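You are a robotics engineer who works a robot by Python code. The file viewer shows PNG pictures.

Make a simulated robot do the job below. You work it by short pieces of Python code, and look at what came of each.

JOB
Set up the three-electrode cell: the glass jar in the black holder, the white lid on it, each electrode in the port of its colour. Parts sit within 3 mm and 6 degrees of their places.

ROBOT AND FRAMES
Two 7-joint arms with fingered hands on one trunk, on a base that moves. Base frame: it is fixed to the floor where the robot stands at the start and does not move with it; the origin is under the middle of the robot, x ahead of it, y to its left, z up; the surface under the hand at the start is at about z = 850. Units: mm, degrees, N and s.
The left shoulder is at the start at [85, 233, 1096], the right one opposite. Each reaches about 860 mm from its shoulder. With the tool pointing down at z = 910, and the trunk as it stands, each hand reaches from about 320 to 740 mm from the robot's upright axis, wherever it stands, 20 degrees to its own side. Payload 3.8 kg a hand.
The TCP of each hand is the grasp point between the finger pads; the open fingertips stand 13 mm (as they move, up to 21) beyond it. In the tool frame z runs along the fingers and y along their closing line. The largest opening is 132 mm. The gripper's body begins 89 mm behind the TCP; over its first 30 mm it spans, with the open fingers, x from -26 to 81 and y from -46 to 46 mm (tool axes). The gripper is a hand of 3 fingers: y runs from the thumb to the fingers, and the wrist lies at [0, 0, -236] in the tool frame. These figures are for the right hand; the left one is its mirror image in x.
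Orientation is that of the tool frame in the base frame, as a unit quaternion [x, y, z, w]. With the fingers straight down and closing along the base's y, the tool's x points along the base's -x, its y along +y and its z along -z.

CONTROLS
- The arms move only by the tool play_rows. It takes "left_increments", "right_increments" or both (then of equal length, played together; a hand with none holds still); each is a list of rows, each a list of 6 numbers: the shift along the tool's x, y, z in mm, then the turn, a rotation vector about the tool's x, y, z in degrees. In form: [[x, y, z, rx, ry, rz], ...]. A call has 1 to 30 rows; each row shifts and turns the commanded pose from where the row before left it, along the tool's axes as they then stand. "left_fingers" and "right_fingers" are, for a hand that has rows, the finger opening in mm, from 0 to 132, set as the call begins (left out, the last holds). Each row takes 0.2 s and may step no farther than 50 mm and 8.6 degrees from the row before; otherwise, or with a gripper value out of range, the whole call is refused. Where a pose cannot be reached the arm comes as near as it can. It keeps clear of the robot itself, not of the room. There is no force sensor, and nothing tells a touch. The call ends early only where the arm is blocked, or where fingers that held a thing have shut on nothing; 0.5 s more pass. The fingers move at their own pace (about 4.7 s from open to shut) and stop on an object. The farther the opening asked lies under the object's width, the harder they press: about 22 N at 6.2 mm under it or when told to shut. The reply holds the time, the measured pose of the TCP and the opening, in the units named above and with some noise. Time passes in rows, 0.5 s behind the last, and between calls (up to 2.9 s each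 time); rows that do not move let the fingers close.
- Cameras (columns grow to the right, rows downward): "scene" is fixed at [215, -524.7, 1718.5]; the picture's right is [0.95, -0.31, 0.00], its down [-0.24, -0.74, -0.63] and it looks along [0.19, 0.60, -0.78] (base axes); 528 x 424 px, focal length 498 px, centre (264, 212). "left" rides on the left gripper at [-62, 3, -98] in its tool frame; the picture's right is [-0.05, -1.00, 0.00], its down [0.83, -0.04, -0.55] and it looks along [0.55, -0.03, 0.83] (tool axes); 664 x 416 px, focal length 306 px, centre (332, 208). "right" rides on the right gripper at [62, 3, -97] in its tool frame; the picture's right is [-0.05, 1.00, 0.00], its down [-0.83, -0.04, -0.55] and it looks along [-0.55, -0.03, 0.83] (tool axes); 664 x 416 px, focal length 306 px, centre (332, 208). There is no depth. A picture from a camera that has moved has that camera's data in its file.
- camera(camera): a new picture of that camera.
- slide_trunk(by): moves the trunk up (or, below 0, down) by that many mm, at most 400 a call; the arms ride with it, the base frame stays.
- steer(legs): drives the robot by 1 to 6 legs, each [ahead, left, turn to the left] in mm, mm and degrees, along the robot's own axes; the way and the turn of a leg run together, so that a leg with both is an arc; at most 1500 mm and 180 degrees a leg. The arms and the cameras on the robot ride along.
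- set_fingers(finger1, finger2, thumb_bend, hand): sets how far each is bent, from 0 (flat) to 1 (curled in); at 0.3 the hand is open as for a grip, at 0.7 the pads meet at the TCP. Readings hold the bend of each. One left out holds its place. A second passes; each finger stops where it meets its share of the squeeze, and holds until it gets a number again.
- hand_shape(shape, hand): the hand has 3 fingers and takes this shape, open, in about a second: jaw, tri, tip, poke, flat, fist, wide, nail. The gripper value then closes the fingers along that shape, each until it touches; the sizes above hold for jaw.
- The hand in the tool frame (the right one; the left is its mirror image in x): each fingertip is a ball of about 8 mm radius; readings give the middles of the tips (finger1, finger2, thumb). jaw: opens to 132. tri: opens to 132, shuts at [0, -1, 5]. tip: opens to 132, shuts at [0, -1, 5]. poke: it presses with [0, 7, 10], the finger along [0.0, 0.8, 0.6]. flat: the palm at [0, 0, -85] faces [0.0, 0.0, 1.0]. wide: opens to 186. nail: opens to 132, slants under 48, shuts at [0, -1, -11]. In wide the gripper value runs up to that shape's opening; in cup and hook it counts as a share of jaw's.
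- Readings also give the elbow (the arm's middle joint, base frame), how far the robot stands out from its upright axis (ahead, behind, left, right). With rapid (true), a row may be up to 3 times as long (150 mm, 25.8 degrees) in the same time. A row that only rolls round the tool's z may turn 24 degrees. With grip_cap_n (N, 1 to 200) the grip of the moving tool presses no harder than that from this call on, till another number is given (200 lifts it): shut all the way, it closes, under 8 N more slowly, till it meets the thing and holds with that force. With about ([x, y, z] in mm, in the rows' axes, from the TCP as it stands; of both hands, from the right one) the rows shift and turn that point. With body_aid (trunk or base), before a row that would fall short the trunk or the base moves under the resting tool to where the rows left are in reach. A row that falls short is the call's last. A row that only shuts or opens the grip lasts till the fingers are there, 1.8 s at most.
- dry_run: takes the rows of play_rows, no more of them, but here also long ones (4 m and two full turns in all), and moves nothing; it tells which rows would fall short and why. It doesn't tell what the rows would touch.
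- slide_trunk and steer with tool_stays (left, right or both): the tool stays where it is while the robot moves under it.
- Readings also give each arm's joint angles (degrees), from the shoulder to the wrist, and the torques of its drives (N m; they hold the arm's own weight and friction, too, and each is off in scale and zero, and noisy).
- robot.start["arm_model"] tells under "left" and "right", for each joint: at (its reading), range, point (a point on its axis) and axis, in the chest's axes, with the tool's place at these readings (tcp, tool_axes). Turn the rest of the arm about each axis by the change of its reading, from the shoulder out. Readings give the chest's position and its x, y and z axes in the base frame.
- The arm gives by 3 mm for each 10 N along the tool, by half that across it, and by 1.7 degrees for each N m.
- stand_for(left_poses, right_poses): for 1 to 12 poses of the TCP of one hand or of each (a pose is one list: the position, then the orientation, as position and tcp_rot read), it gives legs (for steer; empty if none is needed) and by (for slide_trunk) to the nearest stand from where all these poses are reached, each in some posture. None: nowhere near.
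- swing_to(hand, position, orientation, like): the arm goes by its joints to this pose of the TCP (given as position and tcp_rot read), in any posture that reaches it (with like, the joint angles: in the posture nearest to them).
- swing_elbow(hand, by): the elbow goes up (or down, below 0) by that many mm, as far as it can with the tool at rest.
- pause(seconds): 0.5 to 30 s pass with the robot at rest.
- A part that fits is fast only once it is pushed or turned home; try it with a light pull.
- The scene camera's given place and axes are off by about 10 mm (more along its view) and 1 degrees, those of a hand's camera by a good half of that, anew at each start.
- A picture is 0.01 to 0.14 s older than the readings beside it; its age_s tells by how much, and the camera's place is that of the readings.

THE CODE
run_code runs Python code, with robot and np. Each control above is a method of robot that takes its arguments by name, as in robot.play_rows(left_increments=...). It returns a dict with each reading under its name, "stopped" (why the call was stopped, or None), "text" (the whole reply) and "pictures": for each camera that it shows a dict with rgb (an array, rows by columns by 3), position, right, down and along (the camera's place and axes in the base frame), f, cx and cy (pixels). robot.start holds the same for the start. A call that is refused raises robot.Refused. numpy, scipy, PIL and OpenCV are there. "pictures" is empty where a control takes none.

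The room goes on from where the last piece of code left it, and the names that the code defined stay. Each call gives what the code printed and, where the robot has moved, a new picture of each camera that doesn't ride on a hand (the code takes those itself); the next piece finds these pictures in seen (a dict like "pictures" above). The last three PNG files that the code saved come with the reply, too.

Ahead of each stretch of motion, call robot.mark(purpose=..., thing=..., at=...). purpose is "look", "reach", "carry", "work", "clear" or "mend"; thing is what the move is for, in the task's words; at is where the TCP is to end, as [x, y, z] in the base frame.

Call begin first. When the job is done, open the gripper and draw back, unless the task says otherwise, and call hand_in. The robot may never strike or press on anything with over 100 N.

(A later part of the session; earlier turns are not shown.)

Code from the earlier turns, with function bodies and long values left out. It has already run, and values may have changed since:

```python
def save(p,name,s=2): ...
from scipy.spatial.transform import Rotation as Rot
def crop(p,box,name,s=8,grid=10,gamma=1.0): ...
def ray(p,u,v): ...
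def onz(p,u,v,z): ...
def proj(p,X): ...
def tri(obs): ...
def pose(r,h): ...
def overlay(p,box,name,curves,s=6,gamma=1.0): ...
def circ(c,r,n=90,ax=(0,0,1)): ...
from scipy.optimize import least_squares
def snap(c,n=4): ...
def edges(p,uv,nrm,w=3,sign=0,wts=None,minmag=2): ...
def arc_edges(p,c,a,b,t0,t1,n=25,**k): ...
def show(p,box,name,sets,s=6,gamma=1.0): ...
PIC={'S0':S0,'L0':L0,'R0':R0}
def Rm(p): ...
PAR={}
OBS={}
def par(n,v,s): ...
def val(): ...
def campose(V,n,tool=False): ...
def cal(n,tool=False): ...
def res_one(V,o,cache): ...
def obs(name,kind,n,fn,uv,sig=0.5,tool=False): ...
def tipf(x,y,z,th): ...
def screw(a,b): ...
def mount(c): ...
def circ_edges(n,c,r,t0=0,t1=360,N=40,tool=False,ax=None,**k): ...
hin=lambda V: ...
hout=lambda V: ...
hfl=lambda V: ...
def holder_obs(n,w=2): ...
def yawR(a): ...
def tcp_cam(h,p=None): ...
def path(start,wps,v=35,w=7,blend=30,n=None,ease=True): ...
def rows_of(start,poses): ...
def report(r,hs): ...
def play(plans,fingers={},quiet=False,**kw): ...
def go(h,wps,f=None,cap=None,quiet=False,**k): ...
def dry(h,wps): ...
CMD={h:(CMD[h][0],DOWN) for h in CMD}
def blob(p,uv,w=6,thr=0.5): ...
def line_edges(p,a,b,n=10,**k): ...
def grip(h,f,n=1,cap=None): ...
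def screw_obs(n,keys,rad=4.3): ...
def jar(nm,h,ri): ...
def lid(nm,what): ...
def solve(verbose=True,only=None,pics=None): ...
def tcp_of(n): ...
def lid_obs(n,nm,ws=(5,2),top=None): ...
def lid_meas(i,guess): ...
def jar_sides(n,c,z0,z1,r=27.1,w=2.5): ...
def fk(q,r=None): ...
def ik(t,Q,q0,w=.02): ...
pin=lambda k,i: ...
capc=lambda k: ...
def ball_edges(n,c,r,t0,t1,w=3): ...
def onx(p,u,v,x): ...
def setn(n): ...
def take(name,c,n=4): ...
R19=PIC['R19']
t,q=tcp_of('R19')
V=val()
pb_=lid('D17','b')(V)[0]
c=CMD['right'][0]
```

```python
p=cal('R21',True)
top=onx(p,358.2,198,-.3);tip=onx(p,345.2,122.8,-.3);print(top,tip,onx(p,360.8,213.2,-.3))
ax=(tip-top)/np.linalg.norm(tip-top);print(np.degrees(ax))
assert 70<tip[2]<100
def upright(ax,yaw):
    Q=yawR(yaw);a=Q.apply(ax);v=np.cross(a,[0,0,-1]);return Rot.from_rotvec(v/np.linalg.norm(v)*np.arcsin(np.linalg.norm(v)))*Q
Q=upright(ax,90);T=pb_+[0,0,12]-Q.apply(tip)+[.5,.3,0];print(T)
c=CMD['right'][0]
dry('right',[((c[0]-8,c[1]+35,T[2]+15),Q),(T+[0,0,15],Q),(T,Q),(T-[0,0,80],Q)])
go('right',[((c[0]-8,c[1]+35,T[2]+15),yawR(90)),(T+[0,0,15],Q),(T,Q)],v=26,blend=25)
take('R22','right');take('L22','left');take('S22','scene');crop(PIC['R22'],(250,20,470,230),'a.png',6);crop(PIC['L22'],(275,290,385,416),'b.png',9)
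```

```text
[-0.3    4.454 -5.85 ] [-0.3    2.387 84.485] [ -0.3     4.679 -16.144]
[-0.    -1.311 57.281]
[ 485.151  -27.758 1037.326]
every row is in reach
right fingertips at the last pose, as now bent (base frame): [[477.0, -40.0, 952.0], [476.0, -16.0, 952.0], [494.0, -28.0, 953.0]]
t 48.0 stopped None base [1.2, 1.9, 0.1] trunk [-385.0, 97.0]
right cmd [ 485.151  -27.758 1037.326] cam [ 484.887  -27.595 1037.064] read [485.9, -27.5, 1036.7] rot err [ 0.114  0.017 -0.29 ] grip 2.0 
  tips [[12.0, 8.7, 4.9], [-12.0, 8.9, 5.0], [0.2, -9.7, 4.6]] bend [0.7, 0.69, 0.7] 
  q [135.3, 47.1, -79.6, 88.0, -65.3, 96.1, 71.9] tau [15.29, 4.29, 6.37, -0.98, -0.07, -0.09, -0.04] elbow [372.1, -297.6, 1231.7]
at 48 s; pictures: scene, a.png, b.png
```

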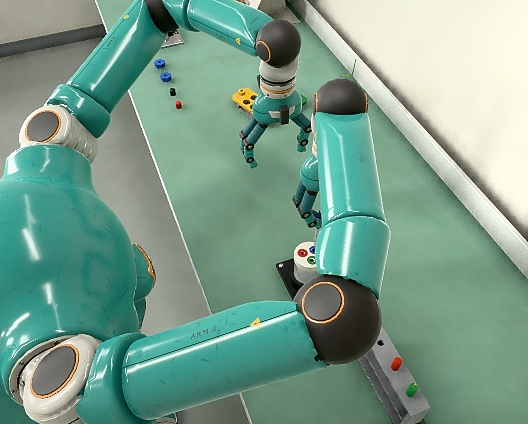

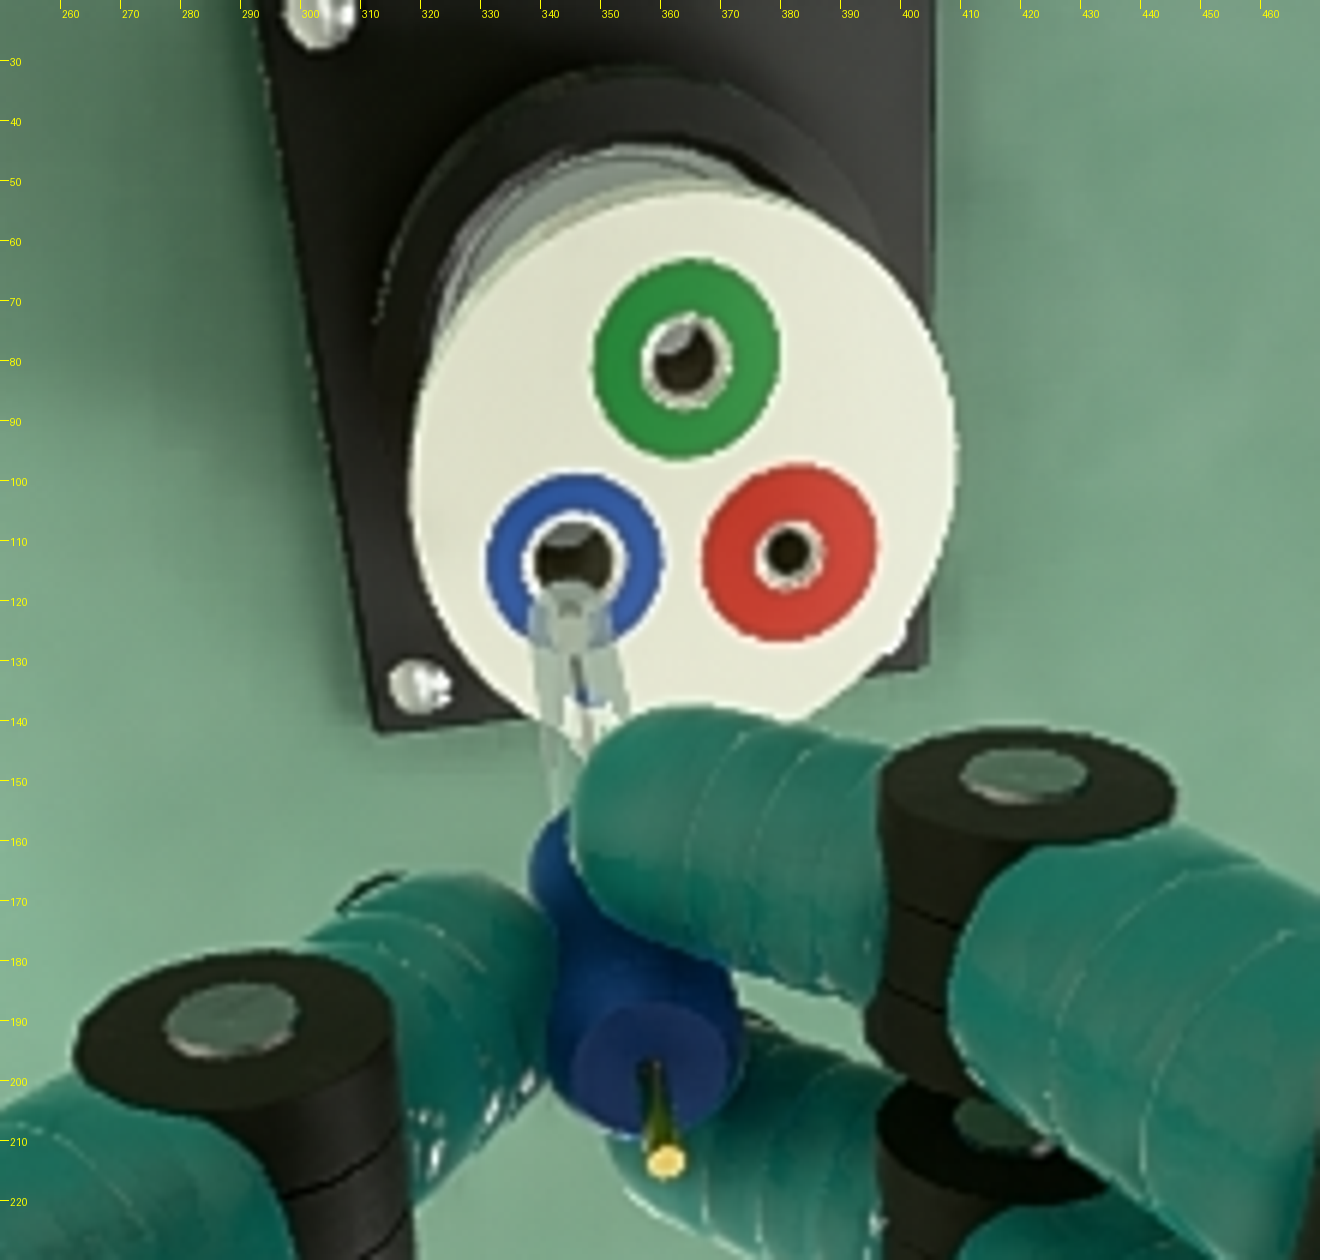

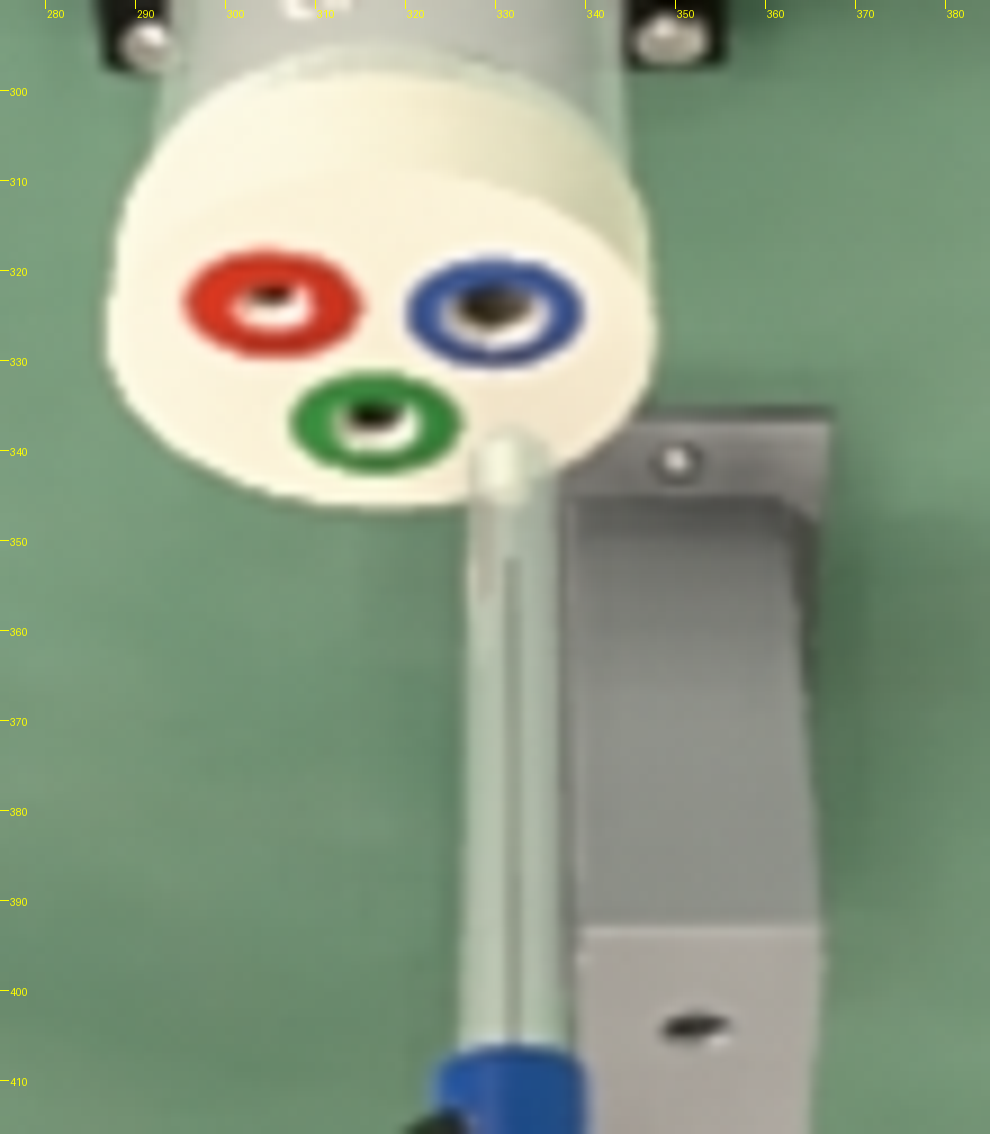

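```python
def solve_local(keys,pics):
    keys=list(keys)+['n_'+n for n in pics if 'n_'+n in PAR];ix=np.cumsum([0]+[len(PAR[k][0]) for k in keys]);V=val()
    x0,m,s=[np.concatenate([PAR[k][j] for k in keys]) for j in range(3)];os_={k:o for k,o in OBS.items() if k[0] in pics}
    def F(x):
        V.update({k:x[ix[i]:ix[i+1]] for i,k in enumerate(keys)});c={};out=[]
        for o in os_.values():
            r=res_one(V,o,c);out.append(r/(1+r**2)**.25/o[4])
        return np.concatenate(out+[(x-m)/s])
    r=least_squares(F,x0,method='lm');sd=np.sqrt(np.diag(np.linalg.inv(r.jac.T@r.jac)))
    for i,k in enumerate(keys):
        PAR[k][0]=r.x[ix[i]:ix[i+1]]
        if not k.startswith('n_'): print(k,PAR[k][0],'+-',sd[ix[i]:ix[i+1]])
    V=val();print({f'{k[0]}.{k[1]}':round(float(np.sqrt(np.mean(res_one(V,o,{})**2))),2) for k,o in os_.items()})
def elec(nm,col,what,pt=False):
    def f(V):
        E=V[nm];ax=np.array([E[3],E[4],1]);ax=ax/np.linalg.norm(ax);Ls,rs=V['St'+col];pl,cl,cr=V['Ed']
        h,r={'tip':(0,rs),'stem':(Ls/3,rs),'capb':(Ls,cr),'cap':(Ls+cl/2,cr),'capt':(Ls+cl,V['Ct'][0]),'pin':(Ls+cl+pl,1)}[what]
        return E[:3]+ax*h if pt else (E[:3]+ax*h,r,ax)
    return f
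par('Ct',[5.0],.5)
par('Stb',[62,4],np.array([4,.5]));par('E22',[*(pb_+[0,0,12]),0,0],np.array([5,5,8,.05,.05]))
R22,L22=PIC['R22'],PIC['L22']
lid_obs('R22','D17',(4,1.5));lid_obs('L22','D17',(2.5,1.5));screw_obs('R22',['+-','++'],4.2)
obs('pin','pt','R22',elec('E22','b','pin',1),(360.8,213.3),.4);obs('ct','circ','R22',elec('E22','b','capt'),arc_edges(R22,(358.2,198),13,11.3,0,345,24,w=1.5,minmag=1),.4)
obs('tip','circ','R22',elec('E22','b','tip'),[(345.2,116.7),(342,117.6),(348.4,117.6)],.5)
e1=np.r_[line_edges(R22,(338.9,128),(340,139),8,w=1.5),line_edges(R22,(352.6,127.5),(355,137),8,w=1.5)];obs('stem','cyl','R22',elec('E22','b','stem'),e1,.4)
obs('tip','circ','L22',elec('E22','b','tip'),[(331.6,337.3)],.5)
e2=np.r_[line_edges(L22,(327,358),(326,403),10,w=1.5),line_edges(L22,(336.7,350),(337.6,390),10,w=1.5)];obs('stem','cyl','L22',elec('E22','b','stem'),e2,.4)
e3=arc_edges(L22,(331.8,408.5),8.3,2.7,40,140,8,w=2);obs('cb','circ','L22',elec('E22','b','capb'),e3,.4)
solve(only=['E22','Stb','D17','Ct','Ed','right','left'],pics=['R22','L22'])
def status(n,nm,col,D='D17'):
    V=val();t,q=tcp_of(n);E=V[nm];port=lid(D,col)(V)[0]
    print('tcp',t,'cmd',CMD['right'][0],'tip - port',E[:3]-port,'tilt deg',np.degrees(E[3:5]),'\ntip in tool',q.inv().apply(E[:3]-t),'cap top in tool',q.inv().apply(elec(nm,col,'capt',1)(V)-t))
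    return E[:3]-port
d=status('R22','E22','b')
```

```text
R22 +- [303.354  21.385] [ 0.172 -2.245]
R22 ++ [319.911 134.574] [ 0.123 -0.847]
left [ 2.818 -3.849 -1.594  0.136  0.011  0.467] +- [0.289 0.256 0.402 0.087 0.071 0.054]
right [-4.475  6.139 -6.634  0.241 -0.239  0.038] +- [0.26  0.222 0.433 0.073 0.065 0.057]
D17 [468.459 -34.568 940.92    0.     -0.     28.762] +- [0.267 0.287 0.425 0.002 0.002 0.417]
Ed [ 9.813 28.401  6.353] +- [0.166 0.311 0.056]
Ct [5.021] +- [0.07]
Stb [57.894  4.132] +- [0.467 0.073]
E22 [481.849 -27.248 957.054  -0.004   0.006] +- [0.28  0.361 0.604 0.002 0.004]
{'R22.pb': 0.23, 'R22.pr': 0.11, 'R22.pg': 0.19, 'L22.pb': 0.21, 'L22.pr': 0.32, 'L22.pg': 0.17, 'R22.s+-': 0.05, 'R22.s++': 0.27, 'R22.pin': 0.13, 'R22.ct': 0.43, 'R22.tip': 0.1, 'R22.stem': 0.15, 'L22.tip': 0.09, 'L22.stem': 0.15, 'L22.cb': 0.09}
tcp [ 485.666  -26.486 1036.115] cmd [ 485.151  -27.758 1037.326] tip - port [ 1.541  0.807 16.131] tilt deg [-0.239  0.333] 
tip in tool [ 0.975  1.984 79.126] cap top in tool [ 0.265  4.342 -7.134]
at 48 s; pictures: none, as the robot has not moved
```

```python
def in_tool(n,nm):
    t,q=tcp_of(n);E=val()[nm];return q.inv().apply(E[:3]-t),q.inv().apply([E[3],E[4],1])
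ET=in_tool('R22','E22')
def ring_obs(n,D,cols='brg',ws=(3.5,1.5)):
    V=val();p=cal(n)
    for k in cols:
        c,r,ax=lid(D,k)(V)
        for w in ws:
            e=circ_edges(n,c,r,N=36,sign=1,w=w,minmag=8)
            X=np.array([onz(p,*u,c[2]) for u in e])
            f=least_squares(lambda x:np.linalg.norm(X[:,:2]-x,axis=1)-r,c[:2],loss='cauchy',f_scale=.25);c=np.r_[f.x,c[2]]
        obs('p'+k,'circ',n,lid(D,k),e[np.abs(f.fun)<.7],.4)
def quick(i,col,cols='brg',D='D17'):
    take(f'R{i}','right');take(f'L{i}','left');ring_obs(f'R{i}',D,cols);solve_local([],[f'R{i}'])
    t,q=tcp_of(f'R{i}');d=t+q.apply(ET[0])-lid(D,col)(val())[0];a=q.apply(ET[1])
    print('tcp',t,'cmd',CMD['right'][0],'tip-port',d,'tilt',np.degrees(a[:2]))
    crop(PIC[f'R{i}'],(250,40,470,250),'a.png',5);crop(PIC[f'L{i}'],(265,270,385,416),'b.png',7)
    return d
c,Q=CMD['right']
go('right',[(c+[-d[0],-d[1],-8],Q),(c+[-d[0],-d[1],-14.3],Q)],v=7,blend=4)
d=quick(23,'b')
```

```text
t 49.3 stopped None base [1.2, 1.9, 0.1] trunk [-385.0, 97.0]
right cmd [ 483.61   -28.565 1023.026] cam [ 481.2    -29.006 1023.44 ] read [482.9, -28.0, 1022.7] rot err [ 0.11   0.029 -0.198] grip 2.0 
  tips [[12.0, 8.7, 4.9], [-12.0, 8.9, 5.0], [0.2, -9.7, 4.6]] bend [0.7, 0.69, 0.7] 
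  q [134.0, 47.5, -80.0, 90.1, -66.2, 94.5, 72.9] tau [15.61, 4.29, 6.23, -0.91, -0.08, -0.08, -0.01] elbow [372.5, -303.1, 1224.0]
{'R23.pb': 0.24, 'R23.pr': 0.13, 'R23.pg': 0.25}
tcp [ 483.283  -27.406 1022.   ] cmd [ 483.61   -28.565 1023.026] tip-port [-0.77  -0.118  2.013] tilt [-0.291  0.333]
at 49 s; pictures: scene, a.png, b.png
```

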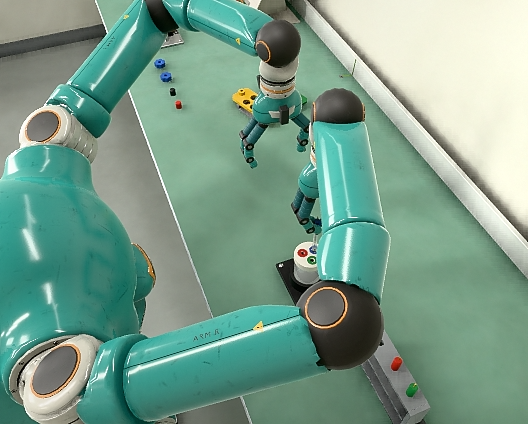

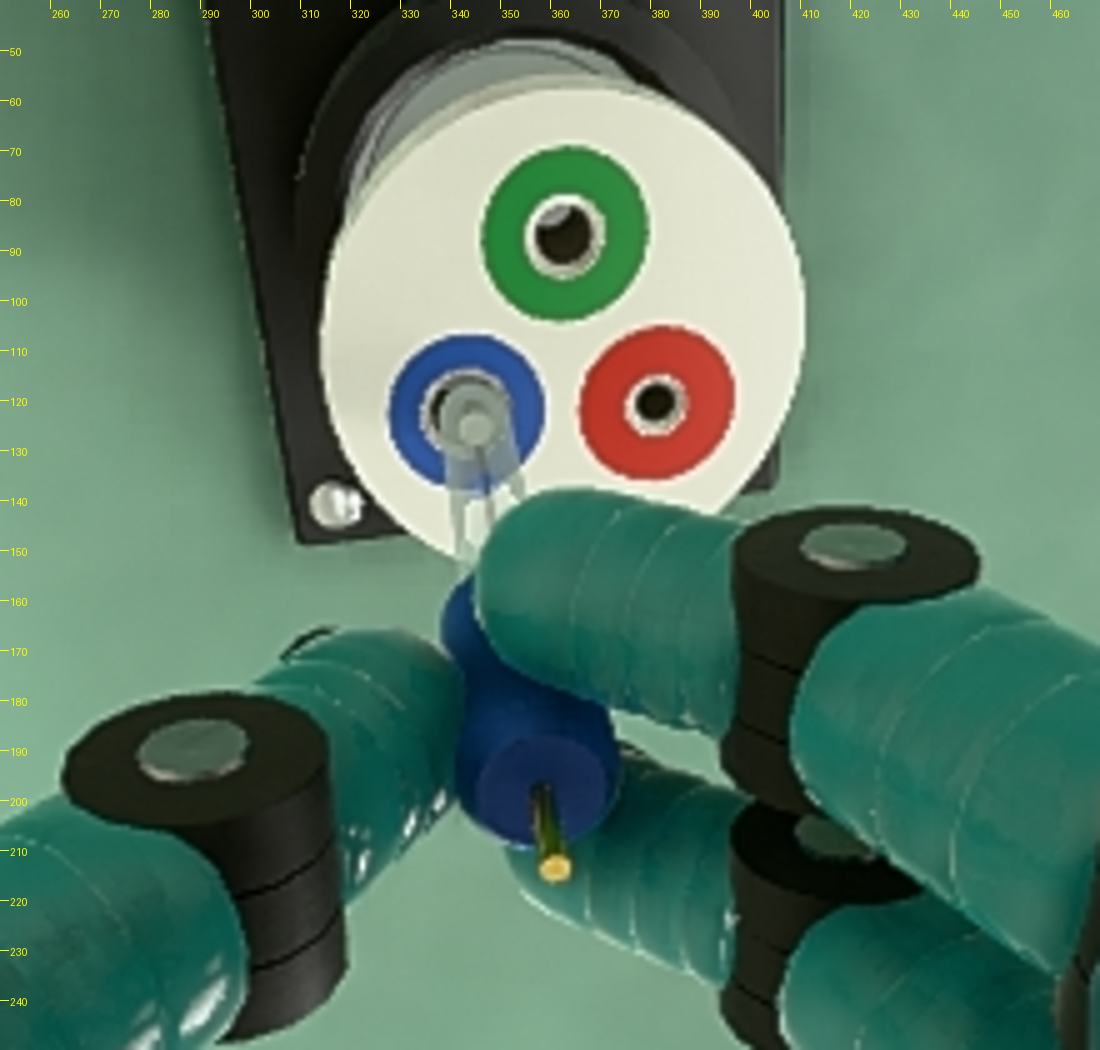

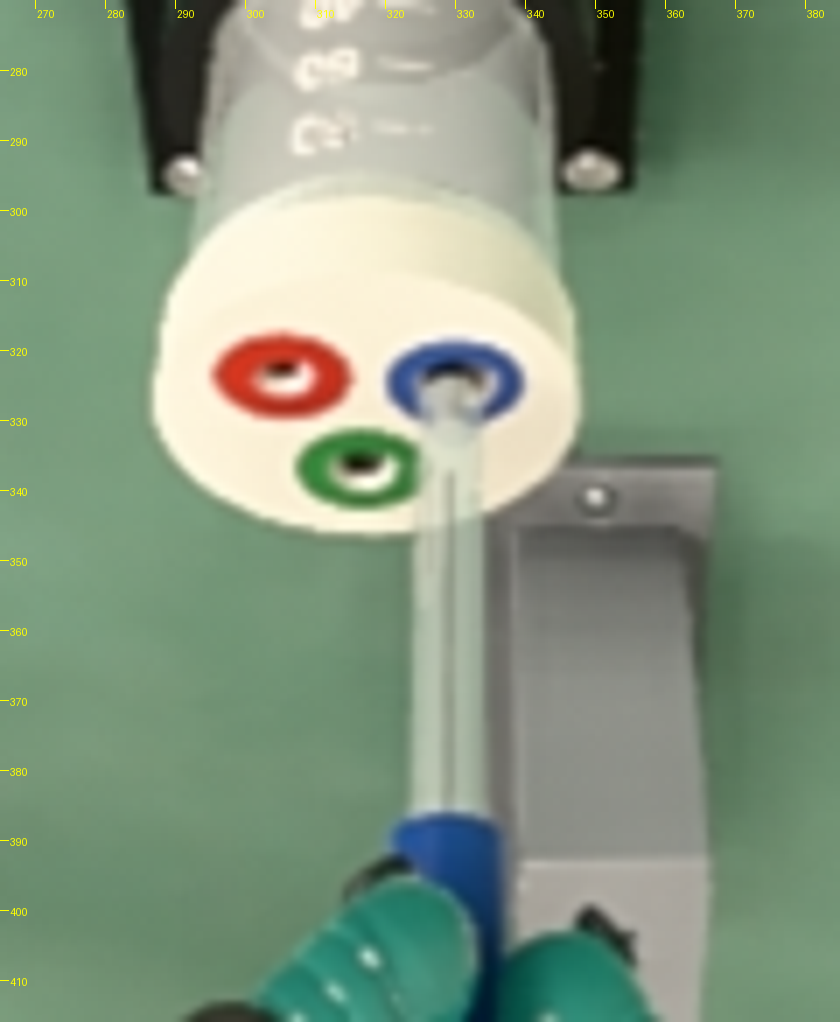

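```python
c,Q=CMD['right']
play({'right':[(c+[.65,.1,z],Q) for z in(-.7,-2.5,-5,-8.5,-13)]})
d=quick(24,'b')
```

```text
t 50.7 stopped None base [1.2, 1.9, 0.1] trunk [-385.0, 97.0]
right cmd [ 484.26   -28.465 1010.026] cam [ 483.562  -28.724 1010.042] read [484.4, -28.6, 1009.4] rot err [ 0.14   0.024 -0.279] grip 2.0 
  tips [[12.0, 8.7, 4.9], [-12.0, 8.9, 5.0], [0.2, -9.7, 4.6]] bend [0.7, 0.69, 0.7] 
  q [132.9, 47.6, -80.4, 91.1, -67.1, 93.4, 73.2] tau [15.37, 4.04, 6.33, -0.79, -0.1, -0.09, 0.01] elbow [377.1, -304.5, 1217.2]
{'R24.pb': 0.21, 'R24.pr': 0.25, 'R24.pg': 0.17}
tcp [ 484.01   -27.444 1009.461] cmd [ 484.26   -28.465 1010.026] tip-port [ -0.122  -0.086 -10.523] tilt [-0.233  0.286]
at 51 s; pictures: scene, a.png, b.png
```

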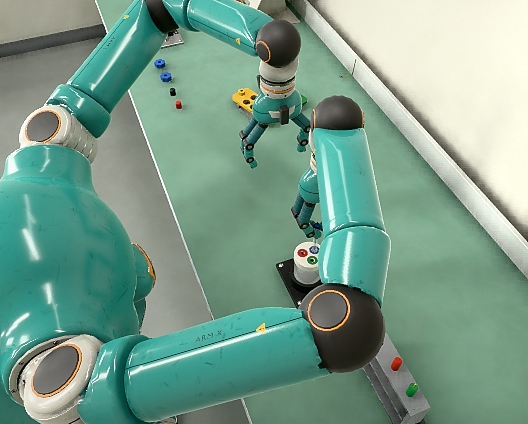

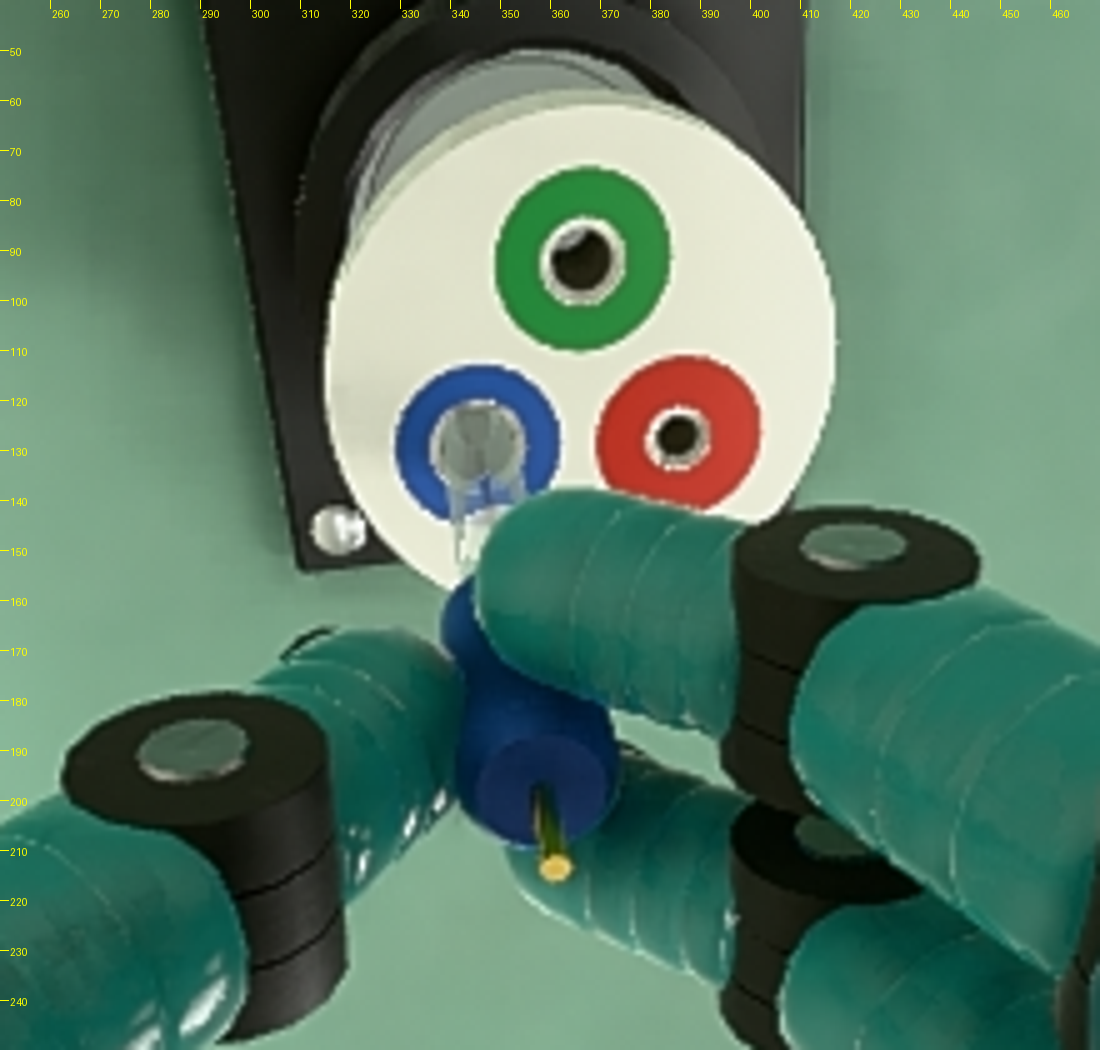

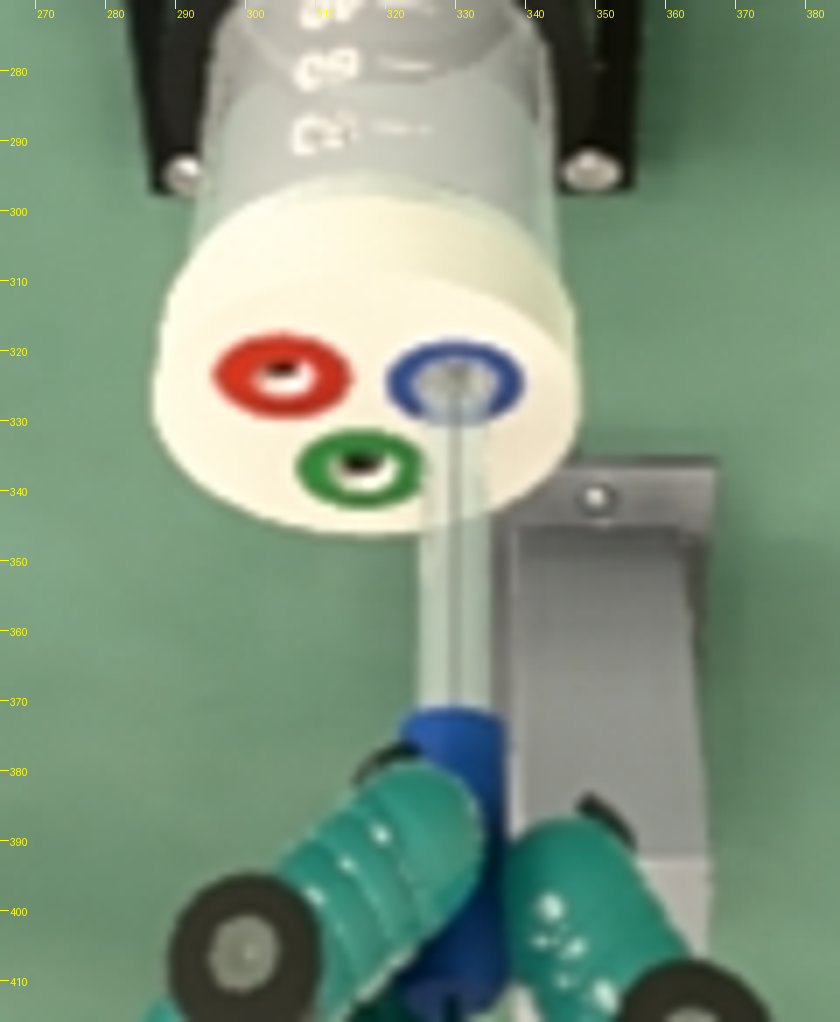

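```python
c,Q=CMD['right']
go('right',[(c+[.3,-.15,-48.6],Q)],v=10)
d=quick(25,'b','g')
```

```text
t 52.5 stopped None base [1.2, 1.9, 0.1] trunk [-385.0, 97.0]
right cmd [484.56  -28.615 961.426] cam [484.139 -29.777 962.713] read [485.3, -29.3, 962.8] rot err [ 0.225 -0.045 -0.302] grip 1.8 
  tips [[12.0, 8.7, 4.9], [-12.0, 8.9, 5.0], [0.2, -9.7, 4.6]] bend [0.7, 0.69, 0.7] 
  q [128.6, 47.4, -82.1, 94.3, -71.0, 88.9, 74.5] tau [14.56, 3.63, 5.86, -0.52, -0.04, -0.03, -0.05] elbow [384.4, -306.6, 1196.4]
{'R25.pg': 0.38}
tcp [484.938 -27.954 962.137] cmd [484.56  -28.615 961.426] tip-port [  0.915  -0.487 -57.853] tilt [-0.313  0.208]
at 52 s; pictures: scene, a.png, b.png
```

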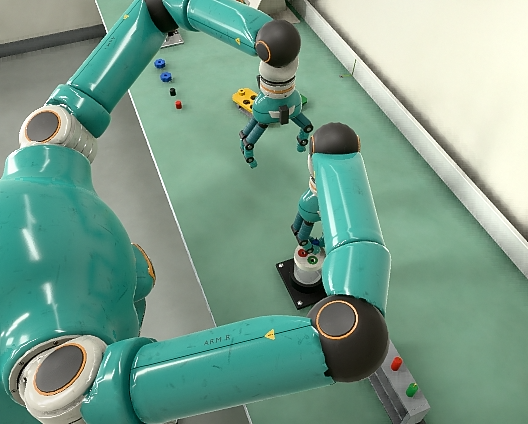

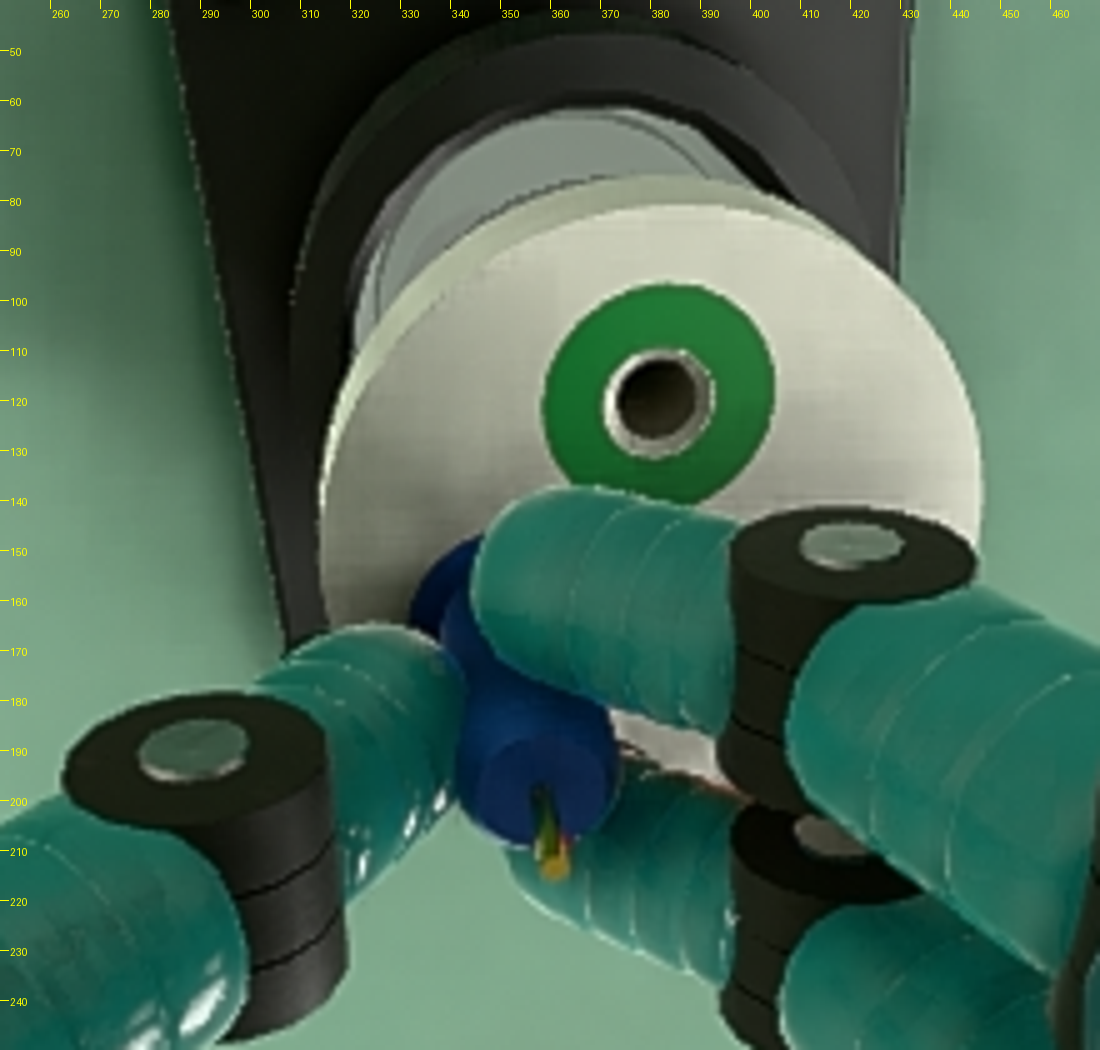

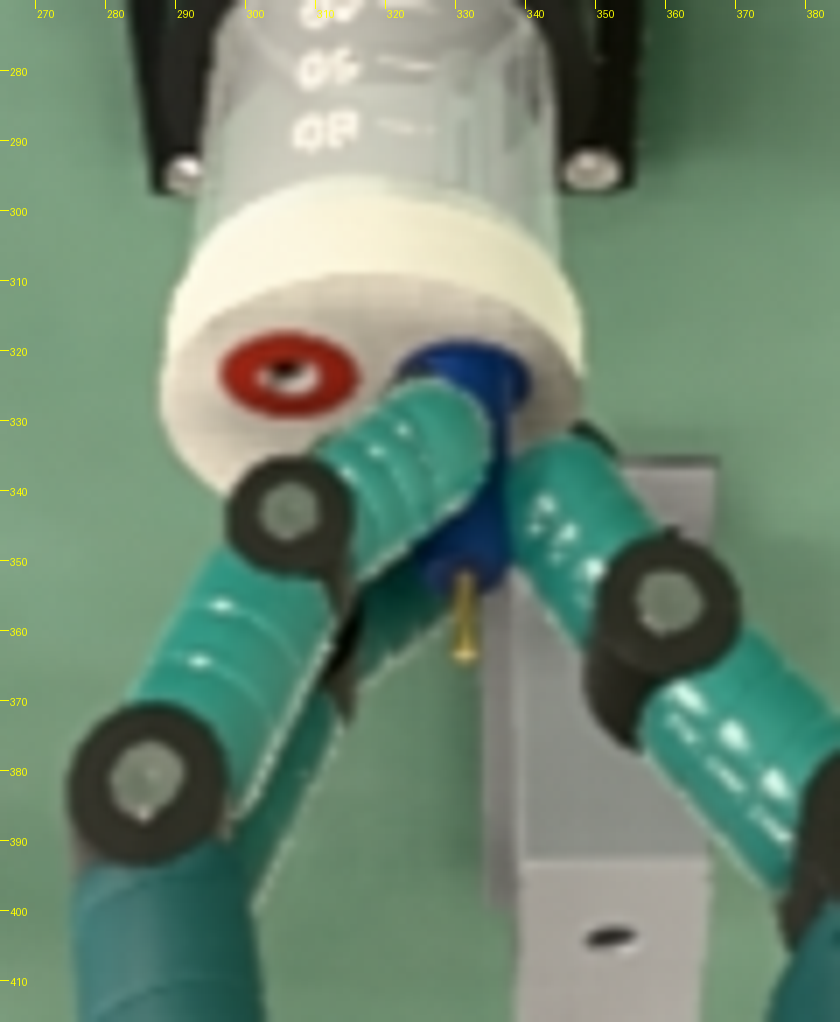

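```python
V=val();g=V['ping'];print(g,V['pinb'],V['pinr'])
c,Q=CMD['right']
robot.mark(purpose='clear',thing='blue electrode',at=[484.5,-28.6,1003])
play({'right':[(c+[0,0,z],Q) for z in(.5,1,3,11,24,42)]},{'right':16},quiet=True)
G=np.array([g[0]+4.8,g[1]+.3,946])
robot.mark(purpose='reach',thing='green electrode',at=G.tolist())
go('right',[((490,-60,1020),yawR(90)),(G+[0,0,62],yawR(90)),(G+[0,0,33],yawR(90))],v=36,blend=28)
take('R26','right');take('L26','left');take('S26','scene');crop(PIC['R26'],(250,70,470,270),'a.png',6);crop(PIC['L26'],(265,250,385,400),'b.png',7)
```

```text
[ 525.976 -317.794  960.884] [ 520.373 -227.534  960.945] [ 523.195 -272.542  960.943]
t 57.7 stopped None base [1.2, 1.9, 0.1] trunk [-385.0, 97.0]
right cmd [ 530.776 -317.494  979.   ] cam [ 528.837 -318.859  979.33 ] read [530.8, -319.1, 977.9] rot err [-0.25   0.171 -0.212] grip 17.2 
  tips [[12.1, 16.6, 5.2], [-12.0, 15.7, 4.6], [0.5, -17.1, 4.0]] bend [0.65, 0.65, 0.65] 
  q [121.9, 82.7, -83.2, 93.3, -73.7, 93.9, 37.8] tau [12.77, 2.44, 6.52, -0.32, -0.13, -0.07, 0.02] elbow [278.9, -476.8, 1186.6]
at 58 s; pictures: scene, a.png, b.png
```

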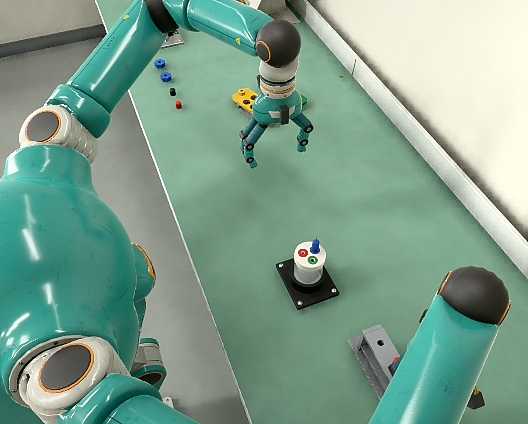

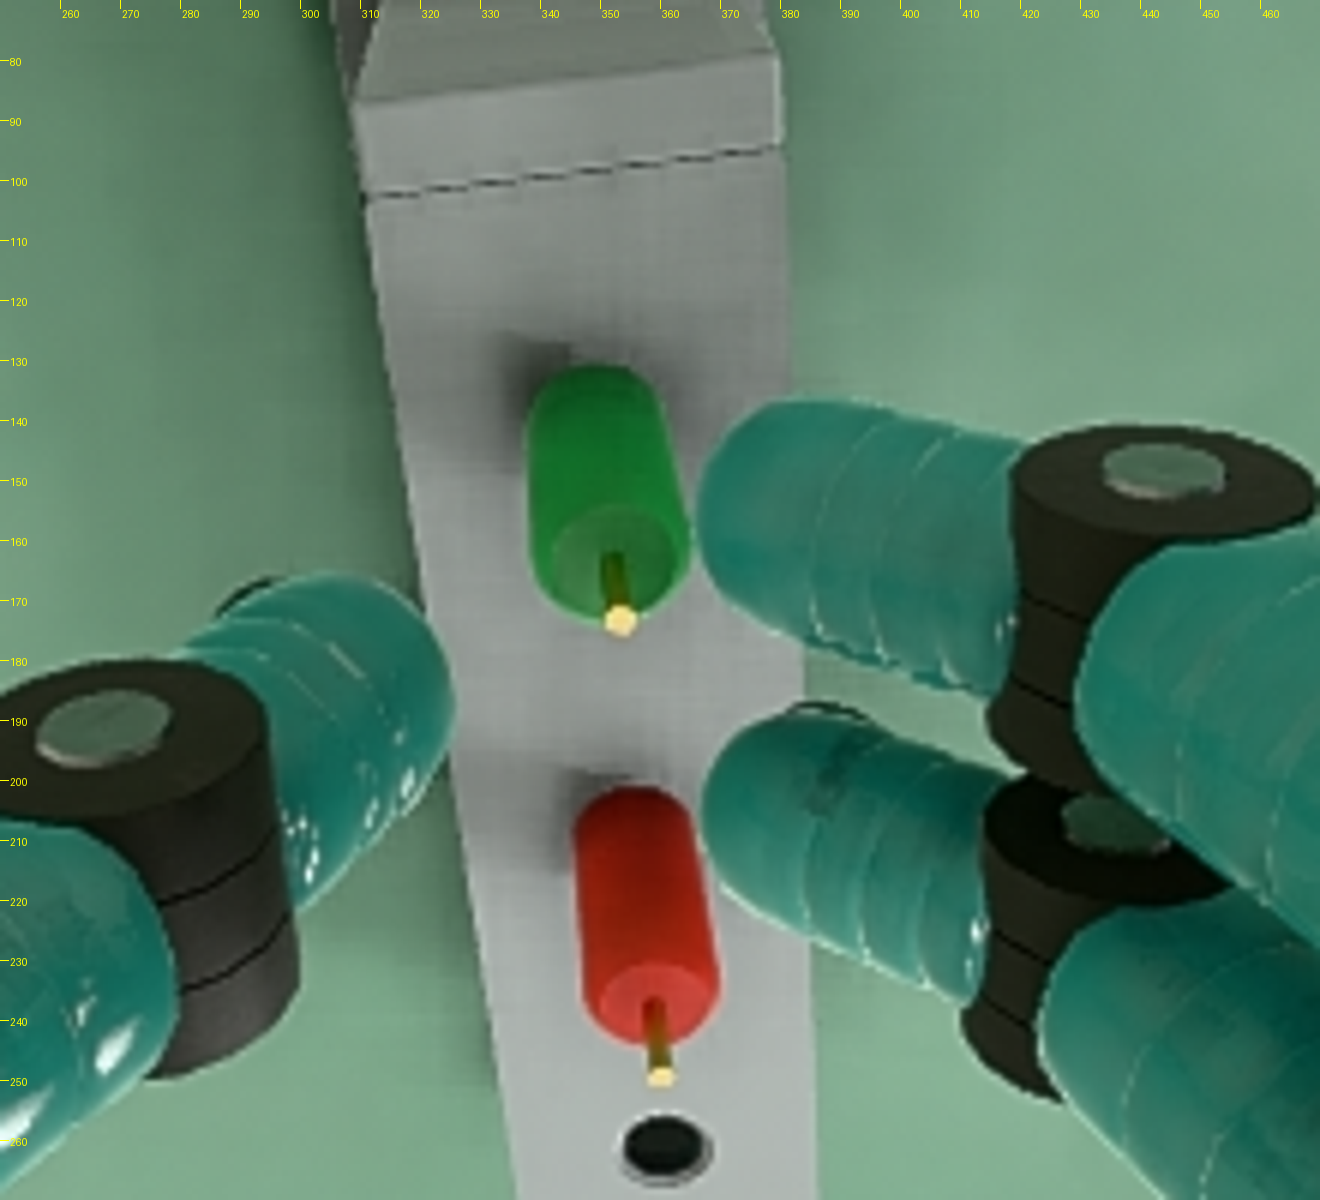

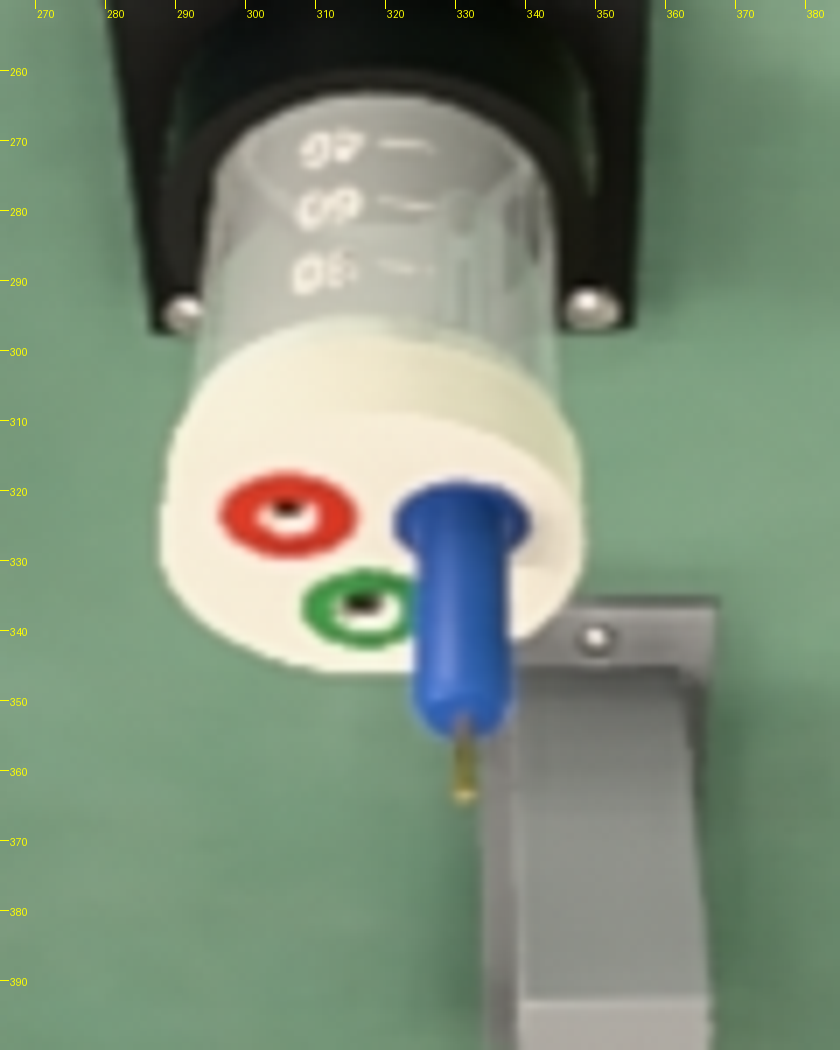

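```python
for k in list(OBS):
    if k[0] in('R23','R24','R25'): del OBS[k]
R26=PIC['R26']
obs('ping','pt','R26',pin('g',0),(353.4,173.4),.4);obs('capg','pt','R26',pin('g',1),(352.1,163.5),.4)
obs('pinr','pt','R26',pin('r',0),(360.1,249.3),.4);obs('capr','pt','R26',pin('r',1),(358.9,237.3),.4)
obs('cg','circ','R26',capc('g'),arc_edges(R26,(349,142),11.6,11.3,25,155,12,w=2),.4)
obs('cr','circ','R26',capc('r'),arc_edges(R26,(355.5,209),10.2,8.2,25,155,12,w=2),.4)
solve_local(['ping'],['R26'])
t,q=tcp_of('R26');V=val();ct=q.inv().apply(pin('g',1)(V)-t);print(t,'cap top in tool',ct)
want=np.array([0,4.3,-5.8]);dl=pin('g',1)(V)-q.apply(want)-t;print(dl)
assert np.abs(dl[:2]).max()<3
c=CMD['right'][0]
go('right',[(c+dl+[.3,0,0],yawR(90))],v=16)
take('R27','right');crop(PIC['R27'],(250,90,470,290),'a.png',6)
```

```text
ping [ 525.998 -317.898  961.407] +- [0.168 0.588 1.32 ]
{'R26.ping': 0.2, 'R26.capg': 0.2, 'R26.pinr': 0.05, 'R26.capr': 0.25, 'R26.cg': 0.19, 'R26.cr': 0.09}
[ 529.807 -319.326  978.742] cap top in tool [-1.537  3.733 27.153]
[  0.473   1.384 -32.961]
t 59.0 stopped None base [1.2, 1.9, 0.1] trunk [-385.0, 97.0]
right cmd [ 531.549 -316.11   946.039] cam [ 531.395 -314.858  944.055] read [531.9, -315.3, 945.5] rot err [-0.185  0.117 -0.216] grip 17.2 
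  tips [[12.1, 16.6, 5.2], [-12.0, 15.7, 4.6], [0.5, -17.1, 4.0]] bend [0.65, 0.65, 0.65] 
  q [118.3, 82.2, -83.9, 95.0, -75.5, 89.7, 38.7] tau [12.87, 3.25, 6.67, -0.25, -0.1, -0.09, 0.0] elbow [284.7, -476.2, 1174.4]
at 59 s; pictures: scene, a.png
```

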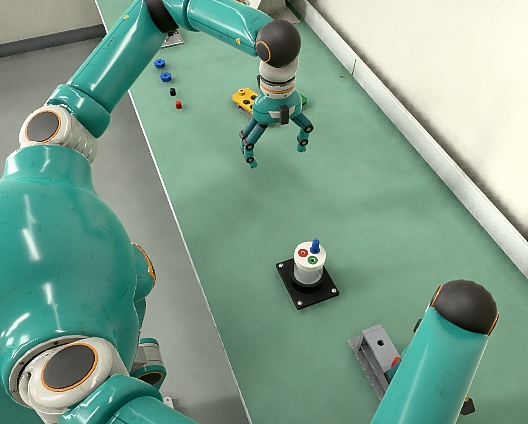

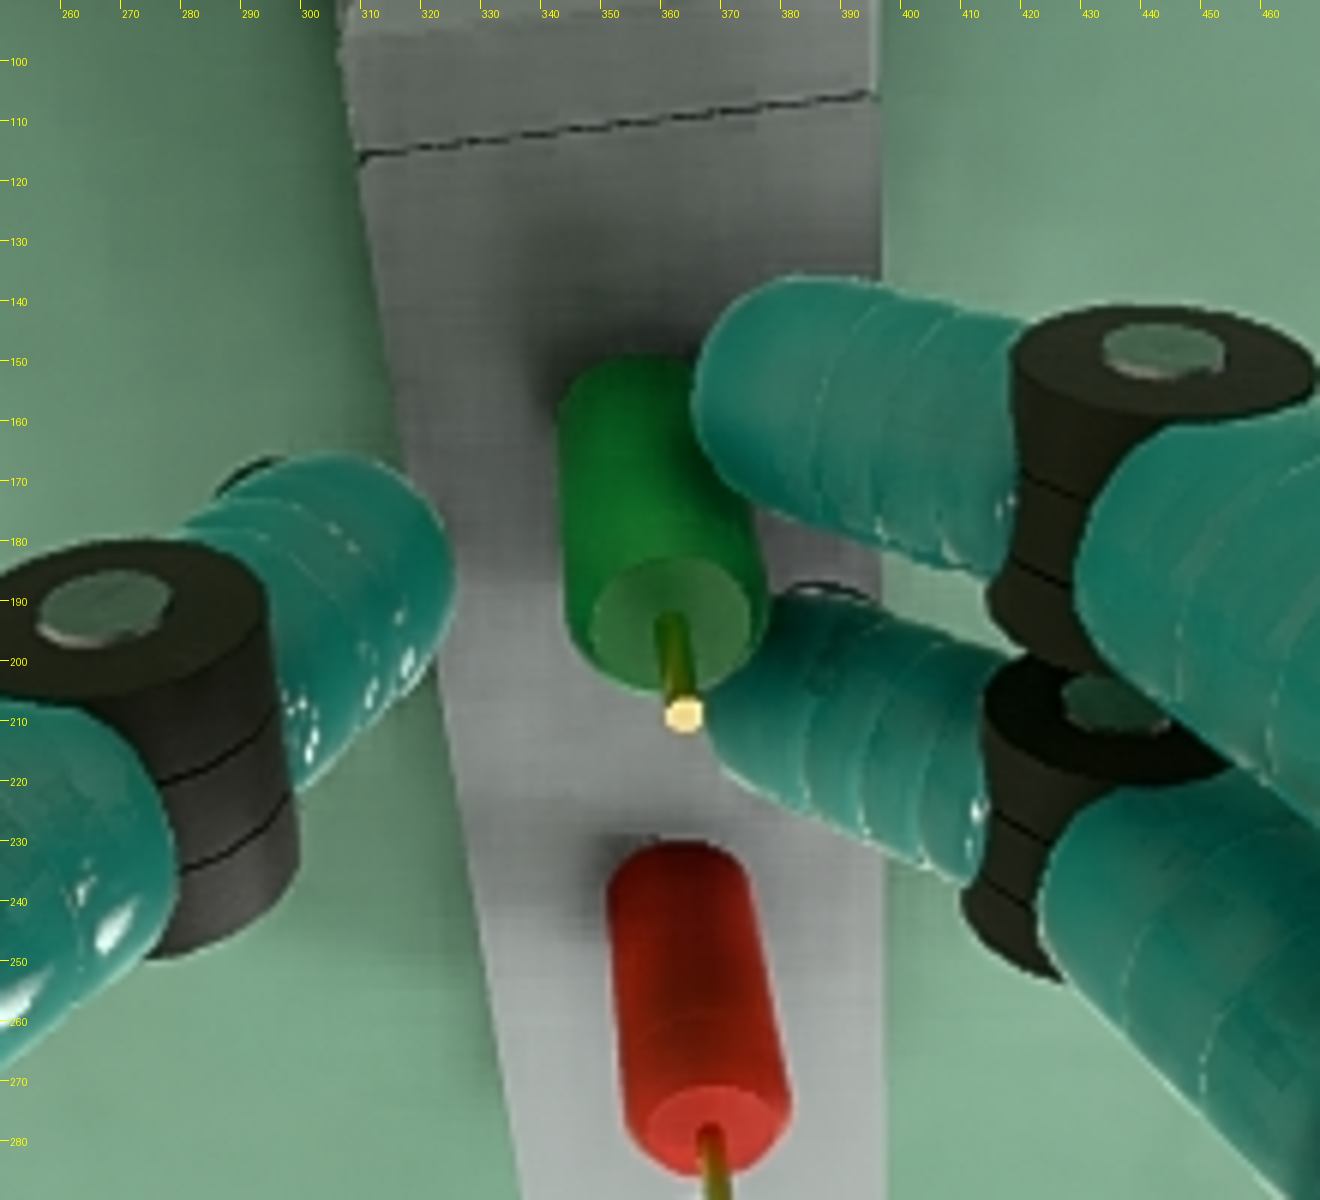

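```python
R27=PIC['R27']
obs('ping','pt','R27',pin('g',0),(364,209.1),.4);obs('capg','pt','R27',pin('g',1),(361.8,194),.4)
obs('capr','pt','R27',pin('r',1),(368.1,278.5),.5)
obs('cg','circ','R27',capc('g'),arc_edges(R27,(356.5,161.5),13.7,12.6,65,155,10,w=2),.4)
obs('cr','circ','R27',capc('r'),arc_edges(R27,(363,238.5),11.8,8.4,25,155,12,w=2),.4)
solve_local(['ping'],['R26','R27'])
t,q=tcp_of('R27');V=val();print(t,'cap top in tool',q.inv().apply(pin('g',1)(V)-t));dl=pin('g',1)(V)-q.apply(want)-t;dl[2]=0;print(dl)
assert np.abs(dl).max()<3
c=CMD['right'][0]+dl*.75
play({'right':[(c,yawR(90))]*4},{'right':0},grip_cap_n=9)
take('R28','right');crop(PIC['R28'],(250,90,470,290),'a.png',6)
```

```text
ping [ 525.996 -318.103  961.773] +- [0.117 0.358 0.671]
{'R26.ping': 0.17, 'R26.capg': 0.22, 'R26.pinr': 0.04, 'R26.capr': 0.25, 'R26.cg': 0.2, 'R26.cr': 0.08, 'R27.ping': 0.19, 'R27.capg': 0.23, 'R27.capr': 0.29, 'R27.cg': 0.26, 'R27.cr': 0.1}
[ 531.615 -315.811  944.33 ] cap top in tool [ 2.344  5.624 -7.611]
[-1.331 -2.332  0.   ]
t 60.3 stopped None base [1.2, 1.9, 0.1] trunk [-385.0, 97.0]
right cmd [ 530.551 -317.859  946.039] cam [ 531.464 -317.734  946.128] read [530.4, -317.4, 945.5] rot err [-0.163  0.097 -0.234] grip 4.9 
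  tips [[12.1, 8.9, 4.7], [-12.3, 9.6, 4.7], [0.6, -9.3, 3.1]] bend [0.7, 0.69, 0.69] 
  q [118.3, 82.5, -83.8, 95.1, -75.4, 89.8, 38.5] tau [12.64, 2.5, 6.71, -0.56, -0.1, -0.05, -0.03] elbow [279.2, -478.8, 1177.6]
at 60 s; pictures: scene, a.png
```

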